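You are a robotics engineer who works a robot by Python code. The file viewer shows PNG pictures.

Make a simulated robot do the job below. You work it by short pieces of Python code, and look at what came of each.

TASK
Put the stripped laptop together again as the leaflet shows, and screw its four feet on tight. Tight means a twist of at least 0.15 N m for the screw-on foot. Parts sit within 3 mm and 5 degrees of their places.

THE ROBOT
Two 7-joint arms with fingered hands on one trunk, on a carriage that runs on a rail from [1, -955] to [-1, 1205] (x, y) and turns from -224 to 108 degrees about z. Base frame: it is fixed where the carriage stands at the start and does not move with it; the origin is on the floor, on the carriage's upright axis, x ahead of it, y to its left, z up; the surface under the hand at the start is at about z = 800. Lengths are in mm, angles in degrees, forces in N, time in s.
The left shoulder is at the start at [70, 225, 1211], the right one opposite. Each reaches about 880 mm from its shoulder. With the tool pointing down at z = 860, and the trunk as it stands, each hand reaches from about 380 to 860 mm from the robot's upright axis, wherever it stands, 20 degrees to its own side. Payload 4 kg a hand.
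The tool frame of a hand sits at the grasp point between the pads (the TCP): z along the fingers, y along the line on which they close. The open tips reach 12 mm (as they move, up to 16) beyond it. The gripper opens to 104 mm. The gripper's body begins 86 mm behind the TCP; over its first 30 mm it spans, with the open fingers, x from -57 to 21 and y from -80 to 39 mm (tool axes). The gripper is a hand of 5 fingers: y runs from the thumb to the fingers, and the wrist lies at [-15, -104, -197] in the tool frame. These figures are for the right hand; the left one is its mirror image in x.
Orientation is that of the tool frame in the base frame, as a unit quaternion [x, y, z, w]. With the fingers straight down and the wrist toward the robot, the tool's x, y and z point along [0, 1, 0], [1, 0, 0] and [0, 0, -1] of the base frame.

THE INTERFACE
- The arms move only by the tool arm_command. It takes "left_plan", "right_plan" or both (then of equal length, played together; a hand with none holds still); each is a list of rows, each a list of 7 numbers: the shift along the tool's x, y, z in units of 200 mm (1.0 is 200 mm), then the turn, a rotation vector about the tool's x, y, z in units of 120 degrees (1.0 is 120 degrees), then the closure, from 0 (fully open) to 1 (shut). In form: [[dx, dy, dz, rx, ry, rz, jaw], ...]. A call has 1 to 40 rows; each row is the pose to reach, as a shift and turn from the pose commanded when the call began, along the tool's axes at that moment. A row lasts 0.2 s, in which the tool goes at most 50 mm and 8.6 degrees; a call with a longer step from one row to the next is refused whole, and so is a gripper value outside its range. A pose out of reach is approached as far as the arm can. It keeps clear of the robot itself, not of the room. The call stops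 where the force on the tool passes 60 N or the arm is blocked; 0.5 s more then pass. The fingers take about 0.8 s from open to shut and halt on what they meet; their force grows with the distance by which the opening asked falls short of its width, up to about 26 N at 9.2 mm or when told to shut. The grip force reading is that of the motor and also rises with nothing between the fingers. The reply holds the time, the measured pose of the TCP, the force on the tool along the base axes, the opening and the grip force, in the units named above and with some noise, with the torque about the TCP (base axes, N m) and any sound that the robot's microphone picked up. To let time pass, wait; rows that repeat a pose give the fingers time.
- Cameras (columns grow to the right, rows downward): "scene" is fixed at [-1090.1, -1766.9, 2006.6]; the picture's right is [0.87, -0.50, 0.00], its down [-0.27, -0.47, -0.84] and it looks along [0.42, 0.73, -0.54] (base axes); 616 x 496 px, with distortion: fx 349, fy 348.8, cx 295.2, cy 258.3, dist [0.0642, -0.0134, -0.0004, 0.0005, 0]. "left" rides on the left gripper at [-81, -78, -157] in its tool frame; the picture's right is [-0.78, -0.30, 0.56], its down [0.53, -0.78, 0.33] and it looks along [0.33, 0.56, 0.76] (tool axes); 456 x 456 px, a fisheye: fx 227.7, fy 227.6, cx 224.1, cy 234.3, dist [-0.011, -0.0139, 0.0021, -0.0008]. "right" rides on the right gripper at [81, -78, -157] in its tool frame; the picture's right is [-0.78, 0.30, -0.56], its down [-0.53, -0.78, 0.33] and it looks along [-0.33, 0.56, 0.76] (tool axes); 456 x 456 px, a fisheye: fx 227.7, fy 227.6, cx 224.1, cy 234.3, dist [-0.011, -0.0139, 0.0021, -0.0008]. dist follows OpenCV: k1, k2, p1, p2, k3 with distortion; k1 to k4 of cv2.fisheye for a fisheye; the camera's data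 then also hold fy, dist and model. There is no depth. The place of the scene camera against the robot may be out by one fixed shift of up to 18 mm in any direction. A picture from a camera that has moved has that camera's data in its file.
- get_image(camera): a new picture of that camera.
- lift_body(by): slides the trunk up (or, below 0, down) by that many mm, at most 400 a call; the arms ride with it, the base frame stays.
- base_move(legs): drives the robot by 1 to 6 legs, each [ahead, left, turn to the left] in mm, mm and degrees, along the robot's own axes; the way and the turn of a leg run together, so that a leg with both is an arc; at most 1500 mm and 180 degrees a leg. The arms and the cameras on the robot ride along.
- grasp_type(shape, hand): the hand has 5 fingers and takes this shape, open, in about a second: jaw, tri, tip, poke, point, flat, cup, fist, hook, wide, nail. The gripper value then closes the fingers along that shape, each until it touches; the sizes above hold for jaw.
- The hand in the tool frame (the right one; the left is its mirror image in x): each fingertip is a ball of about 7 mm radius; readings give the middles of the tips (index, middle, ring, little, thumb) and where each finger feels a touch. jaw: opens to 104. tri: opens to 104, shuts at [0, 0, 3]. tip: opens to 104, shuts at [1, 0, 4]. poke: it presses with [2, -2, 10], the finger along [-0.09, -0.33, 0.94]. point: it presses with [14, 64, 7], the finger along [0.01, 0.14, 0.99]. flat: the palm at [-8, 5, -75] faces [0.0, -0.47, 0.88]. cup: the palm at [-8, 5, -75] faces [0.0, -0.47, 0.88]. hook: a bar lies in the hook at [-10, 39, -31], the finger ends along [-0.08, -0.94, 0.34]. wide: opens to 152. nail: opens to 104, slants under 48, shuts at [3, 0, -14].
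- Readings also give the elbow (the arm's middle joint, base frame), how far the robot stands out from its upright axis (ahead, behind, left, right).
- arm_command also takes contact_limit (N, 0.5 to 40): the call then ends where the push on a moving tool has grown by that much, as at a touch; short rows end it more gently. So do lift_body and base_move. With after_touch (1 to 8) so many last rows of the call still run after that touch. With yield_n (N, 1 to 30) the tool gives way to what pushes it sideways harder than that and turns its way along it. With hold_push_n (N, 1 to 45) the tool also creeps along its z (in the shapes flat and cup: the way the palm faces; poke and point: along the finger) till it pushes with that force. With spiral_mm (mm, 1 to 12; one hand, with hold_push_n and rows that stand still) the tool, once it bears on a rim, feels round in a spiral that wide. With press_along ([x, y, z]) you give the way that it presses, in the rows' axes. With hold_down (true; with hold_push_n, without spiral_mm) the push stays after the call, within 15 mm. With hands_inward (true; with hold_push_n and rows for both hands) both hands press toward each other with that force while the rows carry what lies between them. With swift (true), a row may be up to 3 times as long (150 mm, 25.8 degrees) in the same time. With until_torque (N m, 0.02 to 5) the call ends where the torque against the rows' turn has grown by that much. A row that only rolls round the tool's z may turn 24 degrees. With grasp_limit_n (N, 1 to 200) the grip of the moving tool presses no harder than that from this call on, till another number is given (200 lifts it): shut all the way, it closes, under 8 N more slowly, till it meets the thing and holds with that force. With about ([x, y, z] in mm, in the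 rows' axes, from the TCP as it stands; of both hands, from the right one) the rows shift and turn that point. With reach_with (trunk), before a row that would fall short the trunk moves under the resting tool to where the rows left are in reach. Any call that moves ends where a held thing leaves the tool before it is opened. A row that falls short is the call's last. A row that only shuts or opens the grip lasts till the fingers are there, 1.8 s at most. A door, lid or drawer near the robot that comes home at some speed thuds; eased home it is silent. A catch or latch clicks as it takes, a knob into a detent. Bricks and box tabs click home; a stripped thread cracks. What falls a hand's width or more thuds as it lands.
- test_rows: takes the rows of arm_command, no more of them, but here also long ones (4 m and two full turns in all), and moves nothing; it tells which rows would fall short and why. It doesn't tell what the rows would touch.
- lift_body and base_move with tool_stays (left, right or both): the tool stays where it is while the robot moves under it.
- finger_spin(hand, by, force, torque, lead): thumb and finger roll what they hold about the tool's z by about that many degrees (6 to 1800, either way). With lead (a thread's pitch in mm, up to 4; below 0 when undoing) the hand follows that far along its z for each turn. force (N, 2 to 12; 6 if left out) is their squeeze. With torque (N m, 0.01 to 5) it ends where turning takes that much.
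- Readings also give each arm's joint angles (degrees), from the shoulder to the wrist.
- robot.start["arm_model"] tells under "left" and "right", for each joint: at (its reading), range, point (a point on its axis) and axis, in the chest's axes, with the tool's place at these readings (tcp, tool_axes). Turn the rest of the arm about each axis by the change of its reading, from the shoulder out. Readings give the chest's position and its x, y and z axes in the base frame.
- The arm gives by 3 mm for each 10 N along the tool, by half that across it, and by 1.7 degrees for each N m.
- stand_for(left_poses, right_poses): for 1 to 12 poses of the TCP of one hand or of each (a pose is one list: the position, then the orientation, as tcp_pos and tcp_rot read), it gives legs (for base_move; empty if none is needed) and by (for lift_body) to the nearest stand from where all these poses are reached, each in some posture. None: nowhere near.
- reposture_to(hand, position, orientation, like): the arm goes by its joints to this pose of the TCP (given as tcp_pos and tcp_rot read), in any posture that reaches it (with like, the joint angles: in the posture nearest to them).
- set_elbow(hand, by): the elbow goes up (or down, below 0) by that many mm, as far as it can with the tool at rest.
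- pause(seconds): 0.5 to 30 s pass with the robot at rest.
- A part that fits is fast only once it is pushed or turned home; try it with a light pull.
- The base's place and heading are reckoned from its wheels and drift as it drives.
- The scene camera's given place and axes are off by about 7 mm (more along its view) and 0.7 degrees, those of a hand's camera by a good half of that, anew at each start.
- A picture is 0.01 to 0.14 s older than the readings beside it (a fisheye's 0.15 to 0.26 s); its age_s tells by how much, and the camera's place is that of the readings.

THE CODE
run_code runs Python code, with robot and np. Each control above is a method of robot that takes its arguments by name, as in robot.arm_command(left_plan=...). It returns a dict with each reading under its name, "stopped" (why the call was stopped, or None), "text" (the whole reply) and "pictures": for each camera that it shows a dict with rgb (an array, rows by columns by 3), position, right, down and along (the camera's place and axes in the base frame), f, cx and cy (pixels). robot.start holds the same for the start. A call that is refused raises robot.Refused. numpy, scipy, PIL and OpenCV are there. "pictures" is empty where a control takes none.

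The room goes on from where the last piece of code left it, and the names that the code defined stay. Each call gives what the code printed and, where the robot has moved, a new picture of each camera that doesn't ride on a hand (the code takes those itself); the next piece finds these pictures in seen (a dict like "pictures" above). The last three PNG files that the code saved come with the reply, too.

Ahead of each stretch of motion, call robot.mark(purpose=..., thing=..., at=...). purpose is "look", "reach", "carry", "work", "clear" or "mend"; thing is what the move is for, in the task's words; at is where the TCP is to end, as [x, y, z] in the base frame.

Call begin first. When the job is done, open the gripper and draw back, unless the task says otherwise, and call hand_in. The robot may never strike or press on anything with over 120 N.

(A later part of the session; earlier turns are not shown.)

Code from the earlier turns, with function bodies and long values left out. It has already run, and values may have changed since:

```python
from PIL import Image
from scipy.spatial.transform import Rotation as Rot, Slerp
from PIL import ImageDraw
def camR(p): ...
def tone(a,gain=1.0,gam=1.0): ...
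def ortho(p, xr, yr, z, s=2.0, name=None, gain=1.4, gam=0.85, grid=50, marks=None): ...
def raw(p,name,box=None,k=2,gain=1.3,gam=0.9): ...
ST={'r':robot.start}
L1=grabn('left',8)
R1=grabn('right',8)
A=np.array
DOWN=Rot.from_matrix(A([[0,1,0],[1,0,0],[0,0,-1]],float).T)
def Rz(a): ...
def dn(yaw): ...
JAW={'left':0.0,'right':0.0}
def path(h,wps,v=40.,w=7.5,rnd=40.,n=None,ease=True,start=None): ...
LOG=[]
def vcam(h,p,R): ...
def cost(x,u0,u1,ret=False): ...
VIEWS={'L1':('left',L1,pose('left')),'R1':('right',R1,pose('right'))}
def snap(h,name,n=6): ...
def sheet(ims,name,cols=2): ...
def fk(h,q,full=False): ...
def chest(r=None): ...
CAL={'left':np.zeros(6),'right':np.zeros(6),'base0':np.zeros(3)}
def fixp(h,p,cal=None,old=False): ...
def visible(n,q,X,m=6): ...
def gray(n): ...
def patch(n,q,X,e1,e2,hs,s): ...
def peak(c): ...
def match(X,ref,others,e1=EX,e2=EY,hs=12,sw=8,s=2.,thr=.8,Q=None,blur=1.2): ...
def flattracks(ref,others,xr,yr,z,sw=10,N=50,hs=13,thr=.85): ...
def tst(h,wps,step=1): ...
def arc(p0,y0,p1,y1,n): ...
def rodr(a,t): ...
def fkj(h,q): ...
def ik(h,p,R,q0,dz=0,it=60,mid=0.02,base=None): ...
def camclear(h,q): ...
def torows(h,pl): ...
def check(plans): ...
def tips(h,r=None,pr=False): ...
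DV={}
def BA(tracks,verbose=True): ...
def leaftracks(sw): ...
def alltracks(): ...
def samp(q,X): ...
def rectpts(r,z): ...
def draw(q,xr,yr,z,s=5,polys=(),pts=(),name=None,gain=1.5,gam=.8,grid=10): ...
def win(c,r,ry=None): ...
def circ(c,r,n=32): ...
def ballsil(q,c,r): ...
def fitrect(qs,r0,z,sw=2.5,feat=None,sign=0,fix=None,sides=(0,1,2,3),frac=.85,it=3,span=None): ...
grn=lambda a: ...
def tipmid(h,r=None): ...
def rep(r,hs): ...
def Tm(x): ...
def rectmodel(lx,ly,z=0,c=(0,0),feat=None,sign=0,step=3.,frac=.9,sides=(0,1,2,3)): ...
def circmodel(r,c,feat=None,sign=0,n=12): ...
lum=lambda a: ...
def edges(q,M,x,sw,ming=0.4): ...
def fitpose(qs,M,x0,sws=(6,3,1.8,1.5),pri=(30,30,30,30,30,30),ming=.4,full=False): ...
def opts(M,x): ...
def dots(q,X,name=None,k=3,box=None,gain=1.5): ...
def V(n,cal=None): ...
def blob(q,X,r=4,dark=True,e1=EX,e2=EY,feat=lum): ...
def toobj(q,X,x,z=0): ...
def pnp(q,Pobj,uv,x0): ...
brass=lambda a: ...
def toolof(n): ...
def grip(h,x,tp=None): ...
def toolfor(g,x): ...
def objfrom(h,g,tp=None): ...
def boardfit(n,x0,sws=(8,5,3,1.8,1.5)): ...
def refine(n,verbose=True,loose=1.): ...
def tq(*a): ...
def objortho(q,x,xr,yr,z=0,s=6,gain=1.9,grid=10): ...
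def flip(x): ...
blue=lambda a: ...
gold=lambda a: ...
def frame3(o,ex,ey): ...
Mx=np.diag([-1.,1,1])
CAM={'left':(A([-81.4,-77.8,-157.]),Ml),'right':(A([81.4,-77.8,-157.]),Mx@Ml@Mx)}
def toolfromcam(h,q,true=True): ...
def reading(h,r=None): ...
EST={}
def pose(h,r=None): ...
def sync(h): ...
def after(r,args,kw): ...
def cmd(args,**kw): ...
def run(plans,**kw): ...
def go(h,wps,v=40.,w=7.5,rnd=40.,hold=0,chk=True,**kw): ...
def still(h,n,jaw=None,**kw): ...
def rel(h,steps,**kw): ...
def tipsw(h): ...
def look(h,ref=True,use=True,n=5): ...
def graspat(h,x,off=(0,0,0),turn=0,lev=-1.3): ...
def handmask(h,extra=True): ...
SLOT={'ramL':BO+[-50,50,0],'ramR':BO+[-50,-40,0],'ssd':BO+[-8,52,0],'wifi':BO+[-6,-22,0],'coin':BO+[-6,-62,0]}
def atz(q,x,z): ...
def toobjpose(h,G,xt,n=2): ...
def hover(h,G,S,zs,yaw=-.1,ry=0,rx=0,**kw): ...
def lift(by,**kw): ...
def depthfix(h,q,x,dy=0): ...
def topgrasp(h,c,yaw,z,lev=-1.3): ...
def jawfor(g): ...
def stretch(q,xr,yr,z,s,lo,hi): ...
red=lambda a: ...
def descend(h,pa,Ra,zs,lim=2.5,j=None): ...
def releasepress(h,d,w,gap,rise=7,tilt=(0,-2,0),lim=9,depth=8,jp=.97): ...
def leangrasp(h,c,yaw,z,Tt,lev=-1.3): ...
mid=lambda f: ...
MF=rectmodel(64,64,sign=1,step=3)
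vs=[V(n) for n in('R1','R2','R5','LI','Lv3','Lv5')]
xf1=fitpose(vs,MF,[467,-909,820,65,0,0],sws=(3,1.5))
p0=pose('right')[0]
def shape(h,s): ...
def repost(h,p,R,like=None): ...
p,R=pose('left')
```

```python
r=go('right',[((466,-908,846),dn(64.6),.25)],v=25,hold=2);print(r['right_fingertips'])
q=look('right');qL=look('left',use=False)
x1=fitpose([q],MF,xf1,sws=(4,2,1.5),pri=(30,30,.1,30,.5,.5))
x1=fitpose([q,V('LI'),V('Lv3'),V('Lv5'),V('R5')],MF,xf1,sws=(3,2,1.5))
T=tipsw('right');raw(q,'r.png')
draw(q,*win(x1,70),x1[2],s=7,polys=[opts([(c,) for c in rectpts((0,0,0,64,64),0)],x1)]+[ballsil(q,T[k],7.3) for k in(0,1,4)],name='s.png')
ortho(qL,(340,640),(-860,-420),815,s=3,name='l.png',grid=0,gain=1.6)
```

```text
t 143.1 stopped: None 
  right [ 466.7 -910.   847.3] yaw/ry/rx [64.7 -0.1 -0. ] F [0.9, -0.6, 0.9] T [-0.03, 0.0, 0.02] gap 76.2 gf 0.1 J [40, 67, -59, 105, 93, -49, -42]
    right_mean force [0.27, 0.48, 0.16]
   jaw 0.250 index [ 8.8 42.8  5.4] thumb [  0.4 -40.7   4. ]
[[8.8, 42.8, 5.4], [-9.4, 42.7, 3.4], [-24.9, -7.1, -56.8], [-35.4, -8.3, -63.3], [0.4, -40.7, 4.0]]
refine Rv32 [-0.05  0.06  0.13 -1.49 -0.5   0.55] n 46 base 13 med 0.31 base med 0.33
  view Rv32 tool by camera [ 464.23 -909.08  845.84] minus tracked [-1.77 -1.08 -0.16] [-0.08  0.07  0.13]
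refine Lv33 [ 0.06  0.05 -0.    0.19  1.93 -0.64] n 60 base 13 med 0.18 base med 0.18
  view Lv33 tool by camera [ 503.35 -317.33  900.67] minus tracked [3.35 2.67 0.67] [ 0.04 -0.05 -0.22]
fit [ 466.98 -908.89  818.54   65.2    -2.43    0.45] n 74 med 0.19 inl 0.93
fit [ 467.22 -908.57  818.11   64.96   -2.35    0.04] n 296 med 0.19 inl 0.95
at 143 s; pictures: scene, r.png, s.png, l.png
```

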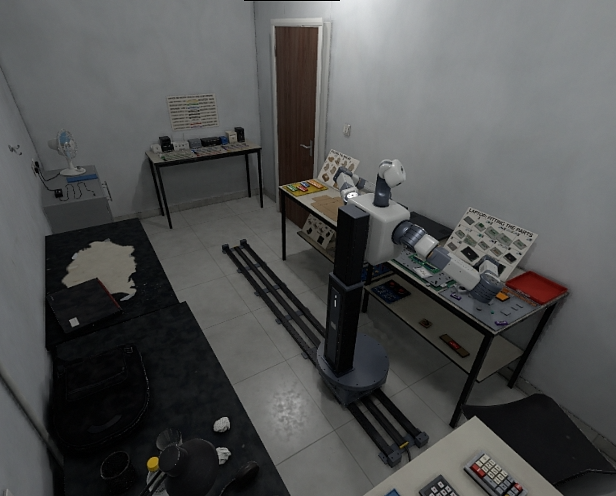

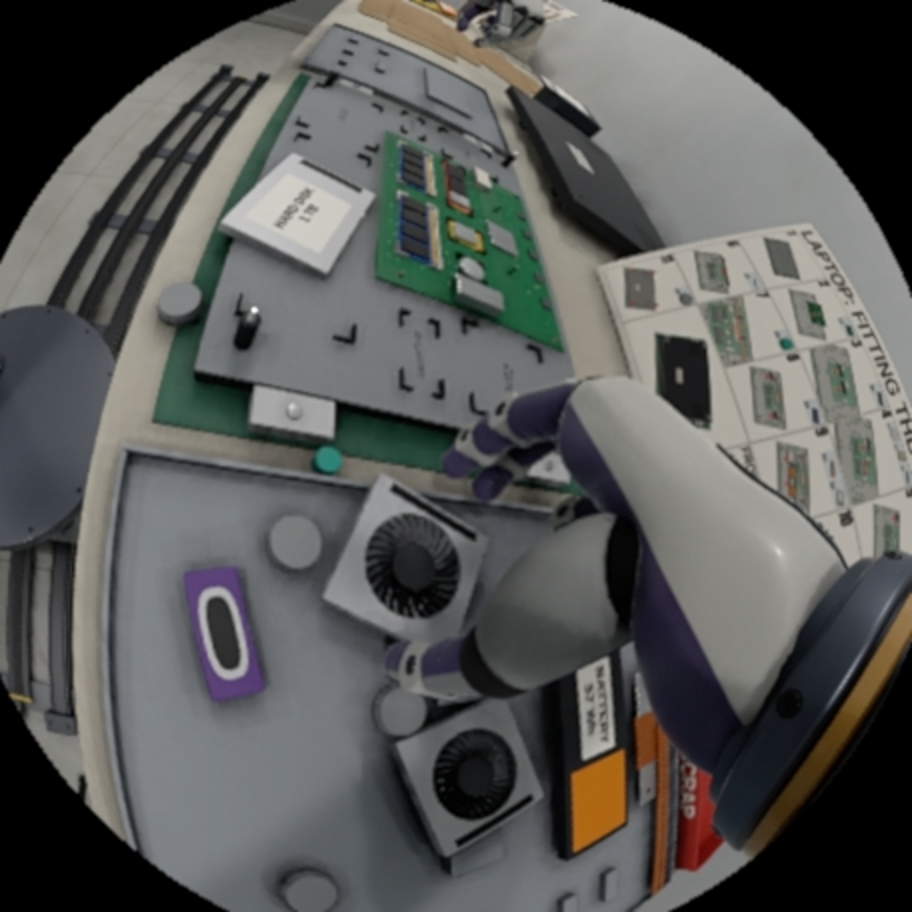

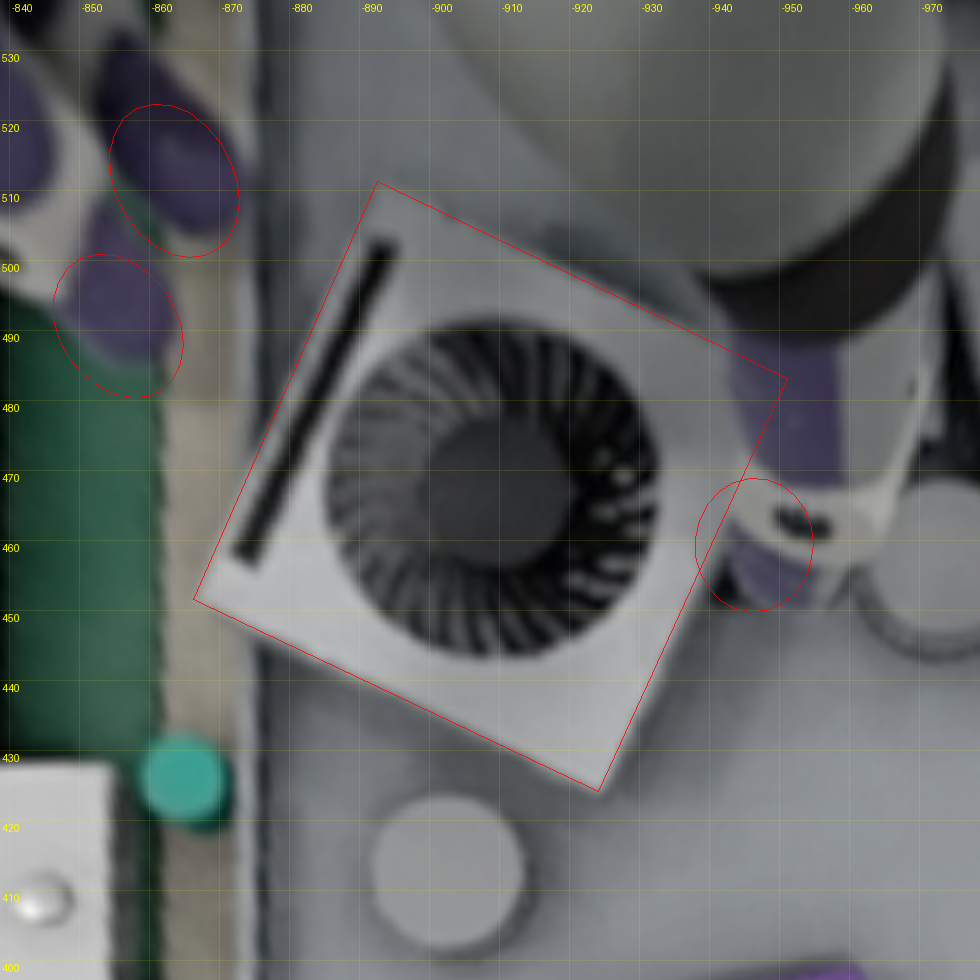

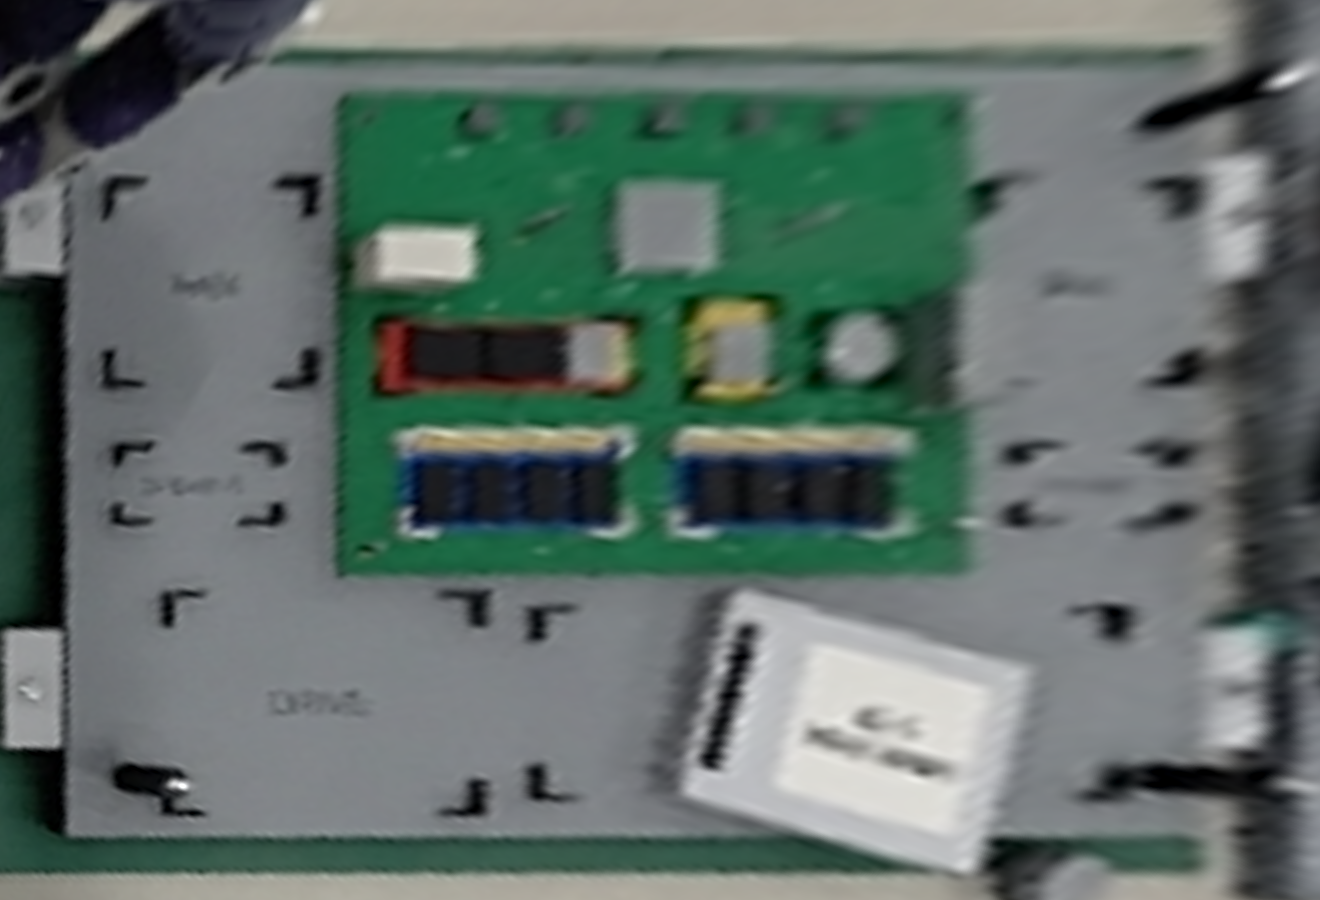

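```python
def toolcam(h,p,cal=None):
    q=fixp(h,vcam(h,np.zeros(3),Rot.identity()),cal);q['rgb']=p['rgb'];return q
def mirrored(q):
    m=dict(q);M=camR(q)@Mx
    m.update(position=Mx@q['position'],right=-M[0],down=M[1],along=M[2],rgb=q['rgb'][:,::-1].copy(),cx=455-q['cx']);return m
cL=toolcam('left',L1);cR=mirrored(toolcam('right',R1))
tp=A(robot.start['left_fingertips'])
ims=[]
for c in(cL,cR):
    row=[]
    for X in(tp[0],tp[4]+[-5,-3,-12]):
        a=X-cL['position'];a/=np.linalg.norm(a);e1=np.cross(a,[0,0,1.]);e1/=np.linalg.norm(e1);e2=np.cross(a,e1)
        g=np.arange(-35,35,.1);im=Image.fromarray(tone(samp(c,X+g[None,:,None]*e1+g[:,None,None]*e2),2.2,.8));d=ImageDraw.Draw(im)
        for k in range(0,700,50): d.line([(k,0),(k,700)],fill=(90,90,0));d.line([(0,k),(700,k)],fill=(90,90,0))
        row.append(im);print(e1,e2)
    ims+=row
sheet(ims,'s.png')
```

```text
[ 0.88 -0.47  0.  ] [ 0.34  0.64 -0.69]
[ 0.21 -0.98  0.  ] [ 0.87  0.19 -0.46]
[ 0.88 -0.47  0.  ] [ 0.34  0.64 -0.69]
[ 0.21 -0.98  0.  ] [ 0.87  0.19 -0.46]
at 143 s; pictures: s.png
```

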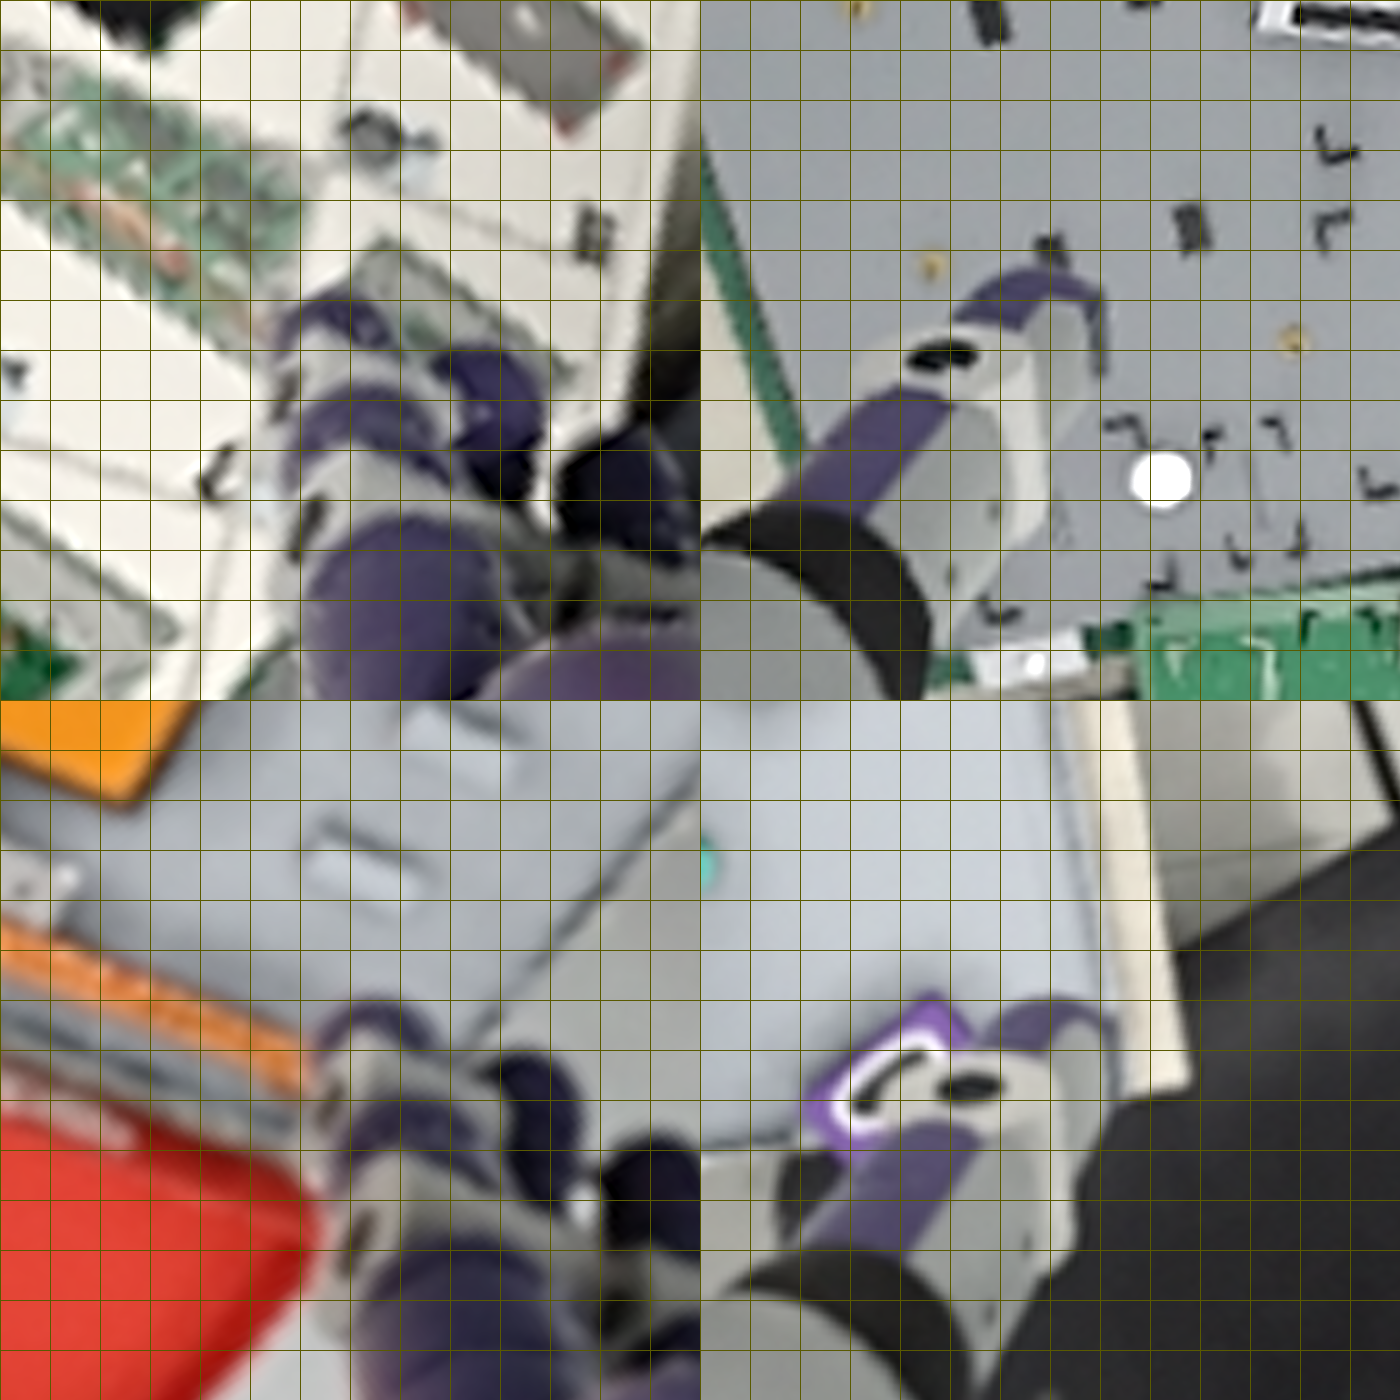

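```python
dt=CAM['right'][1]@A([3.3,1.8,1.0]);print(dt)
CAL['right']=CAL['right']+np.r_[0,0,0,dt]
for n in VIEWS:
    if VIEWS[n][0]=='right': DV[n]=DV.get(n,np.zeros(6))-np.r_[0,0,0,dt]
q=V('Rv32');EST['right']=toolfromcam('right',q);print(EST['right'][0],reading('right')[0])
xf1=x1
TRI=A([0,1.0,4.6])   # middle between the pads' ball centres in the tool frame at this width
def trigrasp(x,off,turn=0,TRI=TRI):
    p,R=Tm(x);Rt=R*Rz(turn)*DOWN;return p+R.apply(off)-Rt.apply(TRI),Rt
pa,Ra=trigrasp(xf1,(0,0,-1.0));print(pa)
r=descend('right',pa,Ra,(16,9,4,1,0),lim=3)
r=still('right',3,jaw=1.,grasp_limit_n=9);print(r['right_fingertips'])
q=look('right')
x1=fitpose([q],MF,xf1,sws=(4,2,1.5),pri=(30,30,.3,30,1,1));G=grip('right',x1,q['tool']);print(G[0],(G[1]*DOWN.inv()).as_euler('zyx',degrees=True))
T=tipsw('right')
draw(q,*win(x1,60),x1[2],s=7,polys=[opts([(c,) for c in rectpts((0,0,0,64,64),0)],x1)]+[ballsil(q,T[k],7.3) for k in(0,1,4)],name='s.png')
```

```text
[-2.58 -2.83  0.66]
[ 466.44 -912.11  846.84] [ 466.7 -910.   847.3]
[ 466.65 -909.48  821.69]
t 144.6 stopped: None 
  right [ 466.3 -906.8  820.8] yaw/ry/rx [64.7 -2.3  0.2] F [-0.6, 0.6, 1.8] T [0.0, -0.03, -0.04] gap 77.7 gf 0.1 J [38, 66, -60, 104, 91, -45, -44]
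    right_touch [None, [-8.8, 45.4, 12.0], None, None, None]
   jaw 0.250 index [ 9.2 45.7  3.9] thumb [ -0.4 -47.4   3.2]
t 146.5 stopped: None 
  right [ 466.3 -906.9  820.8] yaw/ry/rx [64.7 -2.3  0.2] F [-0.3, -0.2, 0.2] T [-0.08, -0.02, -0.02] gap 59.5 gf 9.2 J [38, 66, -60, 104, 91, -45, -44]
    right_mean force [0.09, 0.09, 0.15]
    right_touch [[8.3, 32.7, 3.8], [-9.6, 31.7, 3.2], None, None, [1.0, -32.5, 2.9]]
   jaw 1.000 index [ 8.1 36.7  3.9] thumb [ -0.5 -37.2   3. ]
[[8.1, 36.7, 3.9], [-8.4, 36.8, 4.0], [-25.3, -6.8, -62.9], [-36.4, -7.4, -68.0], [-0.5, -37.2, 3.0]]
refine Rv34 [-0.06 -0.01  0.08  0.07  1.46  0.24] n 44 base 13 med 0.28 base med 0.27
  view Rv34 tool by camera [ 466.21 -907.83  820.74] minus tracked [-0.44  1.66 -0.95] [ 0.13  0.13 -0.31]
fit [ 467.72 -907.2   818.12   64.7    -2.61    0.55] n 56 med 0.16 inl 0.82
[-1.01  1.17  2.67] [-0.03 -0.18 -0.52]
at 146 s; pictures: scene, s.png
```

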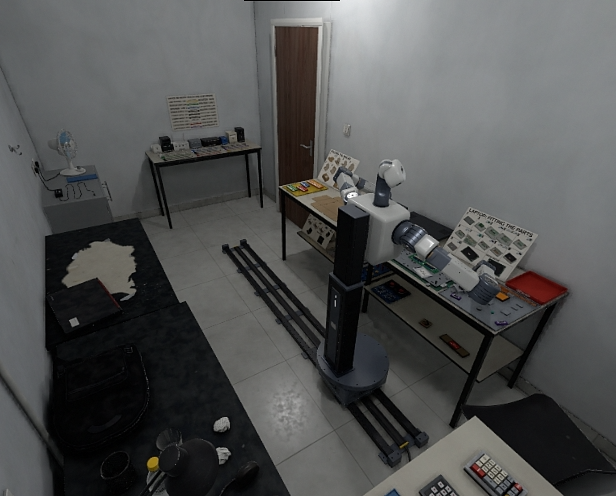

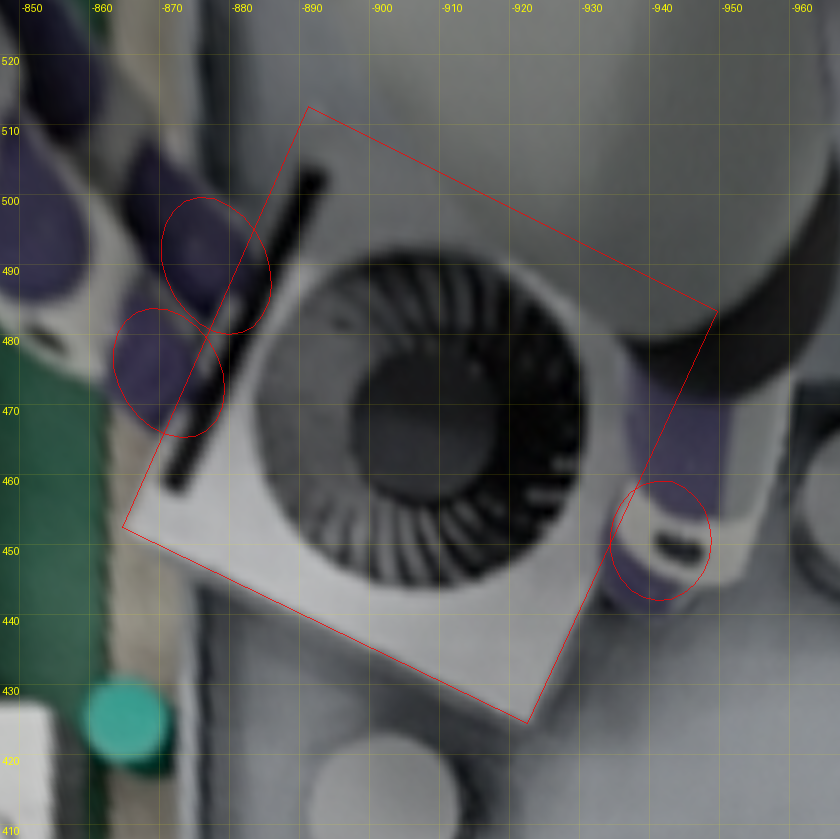

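```python
SLOT.update(fanR=A([546,-784.4,811.8]),fanL=A([546,-490.7,811.8]),spkL=A([478.7,-486.7,811.8]),spkR=A([478.7,-788,811.8]))
def carry(h,G,xt,lift=45,pre=(3,10),v=42,w=8,via=None,app=16,hold=2,**kw):
    pT,RT=toolfor(G,xt);p,R=pose(h);j=JAW[h]
    pl=[(p+[0,0,d],R,j) for d in pre];top=max(p[2]+lift,pT[2]+app+12);u=pT-p;u[2]=0;L=np.linalg.norm(u);u/=L
    f=min(.12,25/L);sl=Slerp([0,1],Rot.concatenate([R,RT])) if via is None else via
    a=p+u*L*f*.5;a[2]=top;b=pT-u*L*f;b[2]=top
    m=(a+b)/2
    pl+=path(h,[(a,sl(f*.5)),(m,sl(.5)),(b,sl(1-f*.4)),(pT+[0,0,app],RT),(pT,RT)],v=v,w=w,rnd=25,start=pl[-1]);pl+=[pl[-1]]*hold
    check({h:pl[-40:] if len(pl)<=40 else pl[1::2]+pl[-1:]})
    while len(pl)>40: run({h:pl[:40]},**kw);pl=pl[40:]
    return run({h:pl},**kw)
def brackets(S,lx,ly,z): return rectpts((S[0],S[1],0,lx,ly),z)
S=SLOT['fanR']
robot.mark(purpose='carry',thing='fan',at=[546,-784,823])
r=carry('right',G,[S[0],S[1],828,0,0,0],lift=42)
q=look('right')
x2=fitpose([q],MF,objfrom('right',G),sws=(3,1.5),pri=(30,30,.1,30,1,1))
raw(q,'r.png')
draw(q,*win(S,55),816,s=9,polys=[opts([(c,) for c in rectpts((0,0,0,64,64),0)],x2),brackets(S,67.5,67.5,816)],name='s.png',gain=1.8)
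```

```text
! tracked [ 544.86 -783.4   830.69] read [ 545.8 -780.1  829.8]
t 149.6 stopped: None 
  right [ 545.8 -780.1  829.8] yaw/ry/rx [-0.   0.3  0.2] F [0.0, -0.2, -1.2] T [-0.01, 0.0, 0.03] gap 59.6 gf 8.7 J [41, 37, -61, 107, 22, -76, 59]
    right_mean force [-0.35, 0.45, -0.59]
    right_touch [[8.5, 31.1, 4.2], [-9.4, 32.4, 3.8], None, None, [0.2, -31.9, 2.3]]
   jaw 1.000 index [ 8.1 36.7  3.9] thumb [ -0.5 -37.2   3. ]
refine Rv35 [0.11 0.1  0.05 0.92 1.09 0.83] n 52 base 6 med 0.28 base med 0.37
  view Rv35 tool by camera [ 544.6  -781.27  830.14] minus tracked [-0.26  2.13 -0.55] [ 0.06  0.04 -0.02]
fit [ 545.36 -780.01  827.45   -0.22   -0.09   -0.27] n 56 med 0.16 inl 0.79
at 150 s; pictures: scene, r.png, s.png
```

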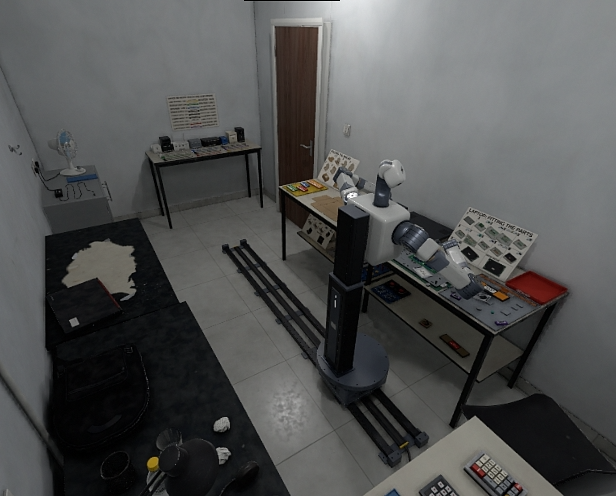

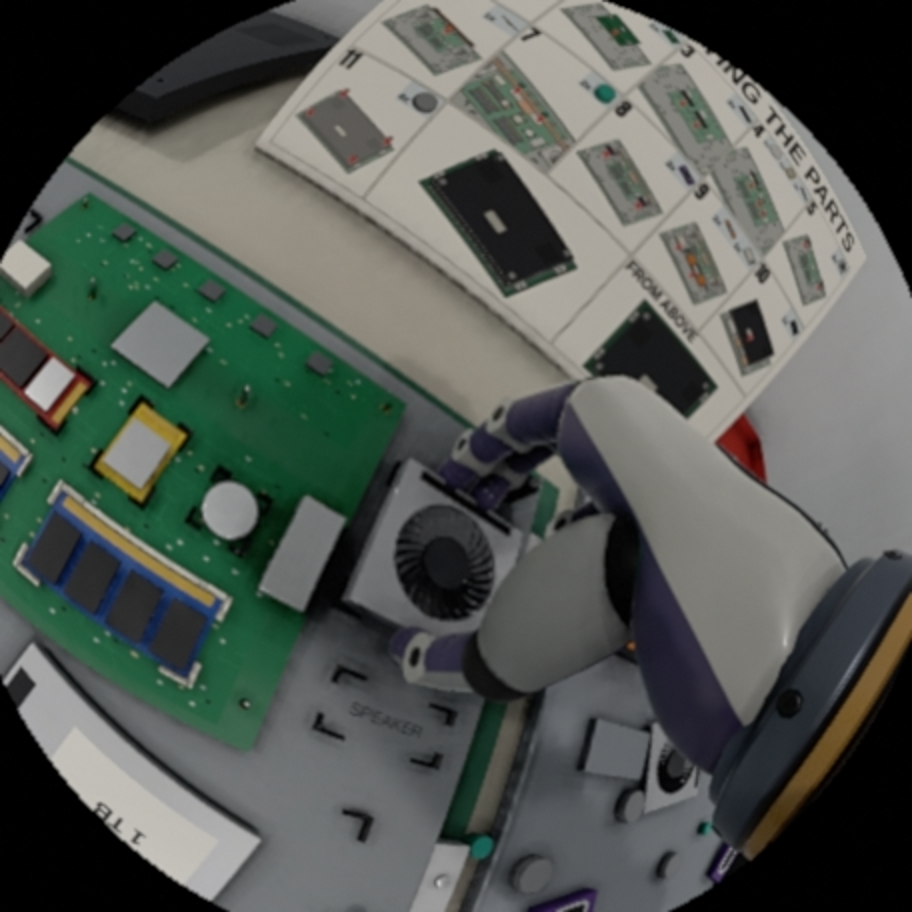

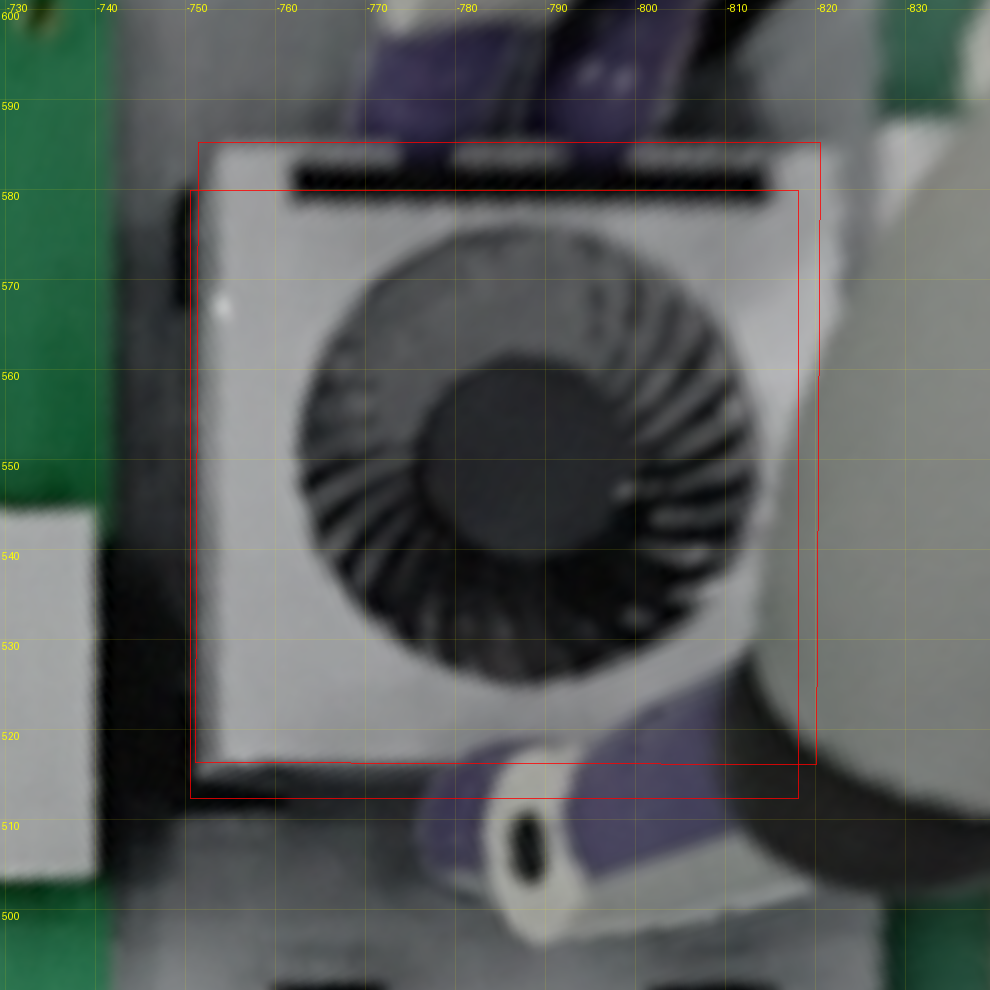

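```python
MF=rectmodel(64,64,sign=1,step=3)+circmodel(23.7,(0,0,0),sign=-1,n=70)
x0=x2.copy();x0[1]-=1.4
x2=fitpose([q],MF,x0,sws=(2,1.2),pri=(30,30,.1,30,1,1))
def centre(h,x,S,zs,yaw=0,lim=3,bias=(0,0)):
    d=A([S[0]-x[0]+bias[0],S[1]-x[1]+bias[1],0]);w=(0,0,((yaw-x[3]+180)%360)-180);print('correct',d,w)
    p=pose(h)[0];o=A([x[0]-p[0],x[1]-p[1],0]);d=d-(Rz(w[2]).apply(o)-o)
    return rel(h,[(d+[0,0,-z],w,None) for z in zs],contact_limit=lim)
r=centre('right',x2,S,(1,3,4.5,6,7.5,9,10.5))
q=look('right')
x3=fitpose([q],MF,objfrom('right',G),sws=(2.5,1.2),pri=(30,30,.1,30,1,1))
draw(q,*win(S,55),816,s=9,polys=[opts([(c,) for c in rectpts((0,0,0,64,64),0)],x3),brackets(S,67.5,67.5,816)],name='s.png',gain=1.8)
```

```text
fit [ 545.37 -782.09  827.46    0.01    0.11   -0.08] n 115 med 0.13 inl 0.97
correct [ 0.63 -2.31  0.  ] (0, 0, np.float64(-0.01274623544941278))
t 151.2 stopped: stopped in row 5 (right hand): the force on the tool changed by as much as was asked; the commanded pose now lies on the row's line, as far along as the tool got 
  right [ 546.6 -783.2  826.8] yaw/ry/rx [-0.   0.3  0.2] F [-0.3, 1.0, -0.7] T [0.01, -0.06, 0.06] gap 59.6 gf 9.5 J [41, 38, -61, 107, 22, -75, 59]
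    right_touch [[9.3, 32.4, 4.5], [-9.1, 32.0, 4.4], None, None, [0.9, -32.7, 3.0]]
   jaw 1.000 index [ 8.7 37.9  3.8] thumb [  0.9 -37.2   2.8]
refine Rv36 [-0.06  0.    0.13  2.31  0.56  1.23] n 48 base 6 med 0.3 base med 0.39
  view Rv36 tool by camera [ 545.61 -784.1   826.03] minus tracked [ 0.07 -1.69 -0.27] [-0.    0.03  0.09]
fit [ 546.23 -784.49  823.37    0.43   -0.36   -2.1 ] n 115 med 0.13 inl 0.99
at 151 s; pictures: scene, s.png
```

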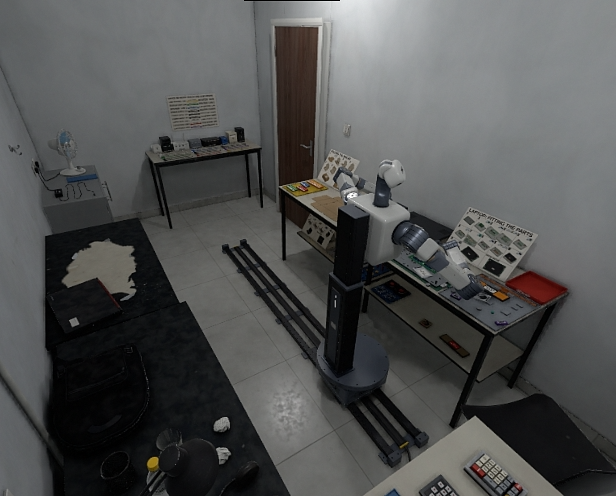

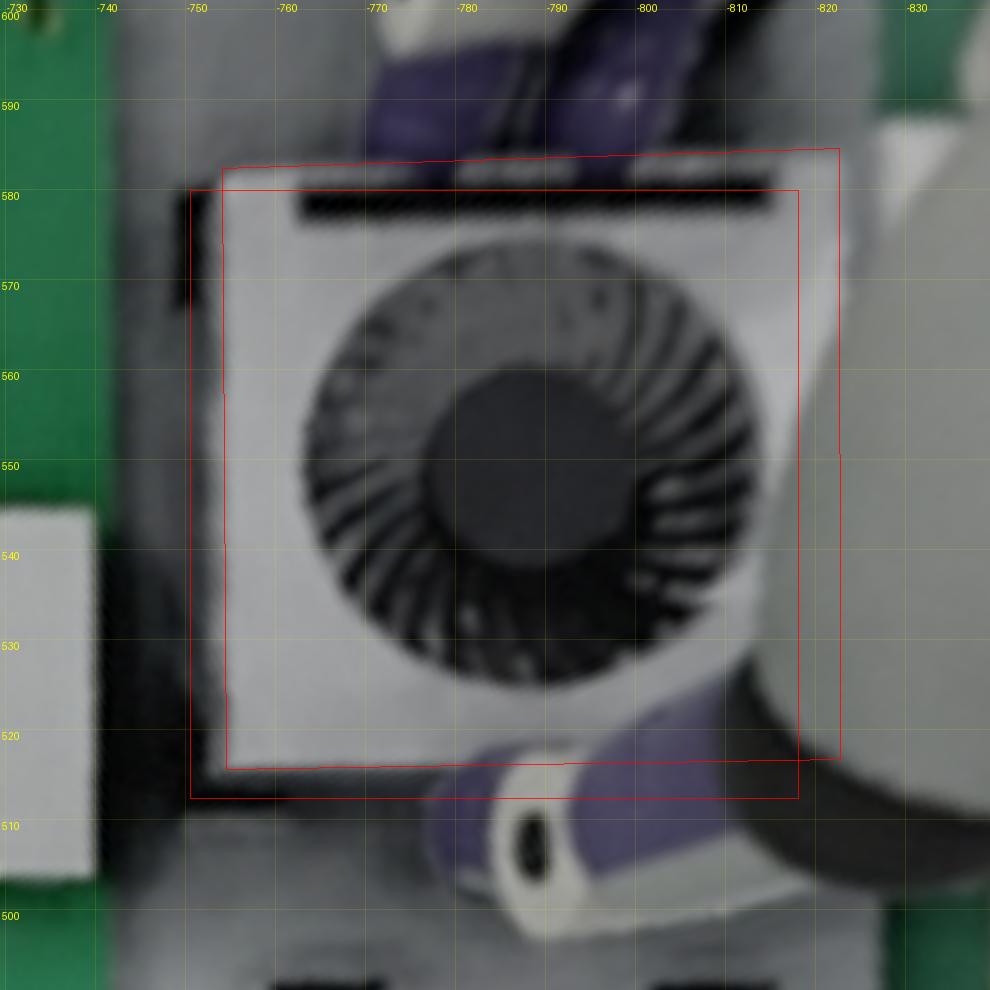

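```python
d=A([-.2,1.2,0]);w=(0,0,-.3)
r=rel('right',[(d+[0,0,-z],w,None) for z in(-.3,0,1.5,3,4.5,6,7.5)],contact_limit=3.5)
q=look('right')
x3=fitpose([q],MF,objfrom('right',G),sws=(2.5,1.2),pri=(30,30,.1,30,1,1))
draw(q,*win(S,55),816,s=9,polys=[opts([(c,) for c in rectpts((0,0,0,64,64),0)],x3),brackets(S,67.5,67.5,816)],name='s.png',gain=1.8)
```

```text
t 152.9 stopped: stopped in row 6 (right hand): the force on the tool changed by as much as was asked; the commanded pose now lies on the row's line, as far along as the tool got 
  right [ 545.6 -783.9  824.4] yaw/ry/rx [-0.5  0.2  0.2] F [0.0, -0.4, -0.3] T [-0.03, -0.02, 0.02] gap 59.6 gf 8.5 J [41, 38, -61, 107, 22, -75, 60]
    right_touch [[9.4, 32.3, 4.8], [-9.2, 32.6, 3.4], None, None, [1.5, -32.2, 3.4]]
   jaw 1.000 index [ 8.7 37.9  3.8] thumb [  0.9 -37.2   2.8]
refine Rv37 [-0.01 -0.01  0.1   1.02  0.7   0.59] n 48 base 6 med 0.29 base med 0.4
  view Rv37 tool by camera [ 545.26 -784.66  825.38] minus tracked [-0.11 -1.09  0.45] [-0.02  0.06  0.07]
fit [ 545.79 -785.15  822.72    0.02   -0.76   -2.71] n 116 med 0.15 inl 0.95
at 153 s; pictures: scene, s.png
```

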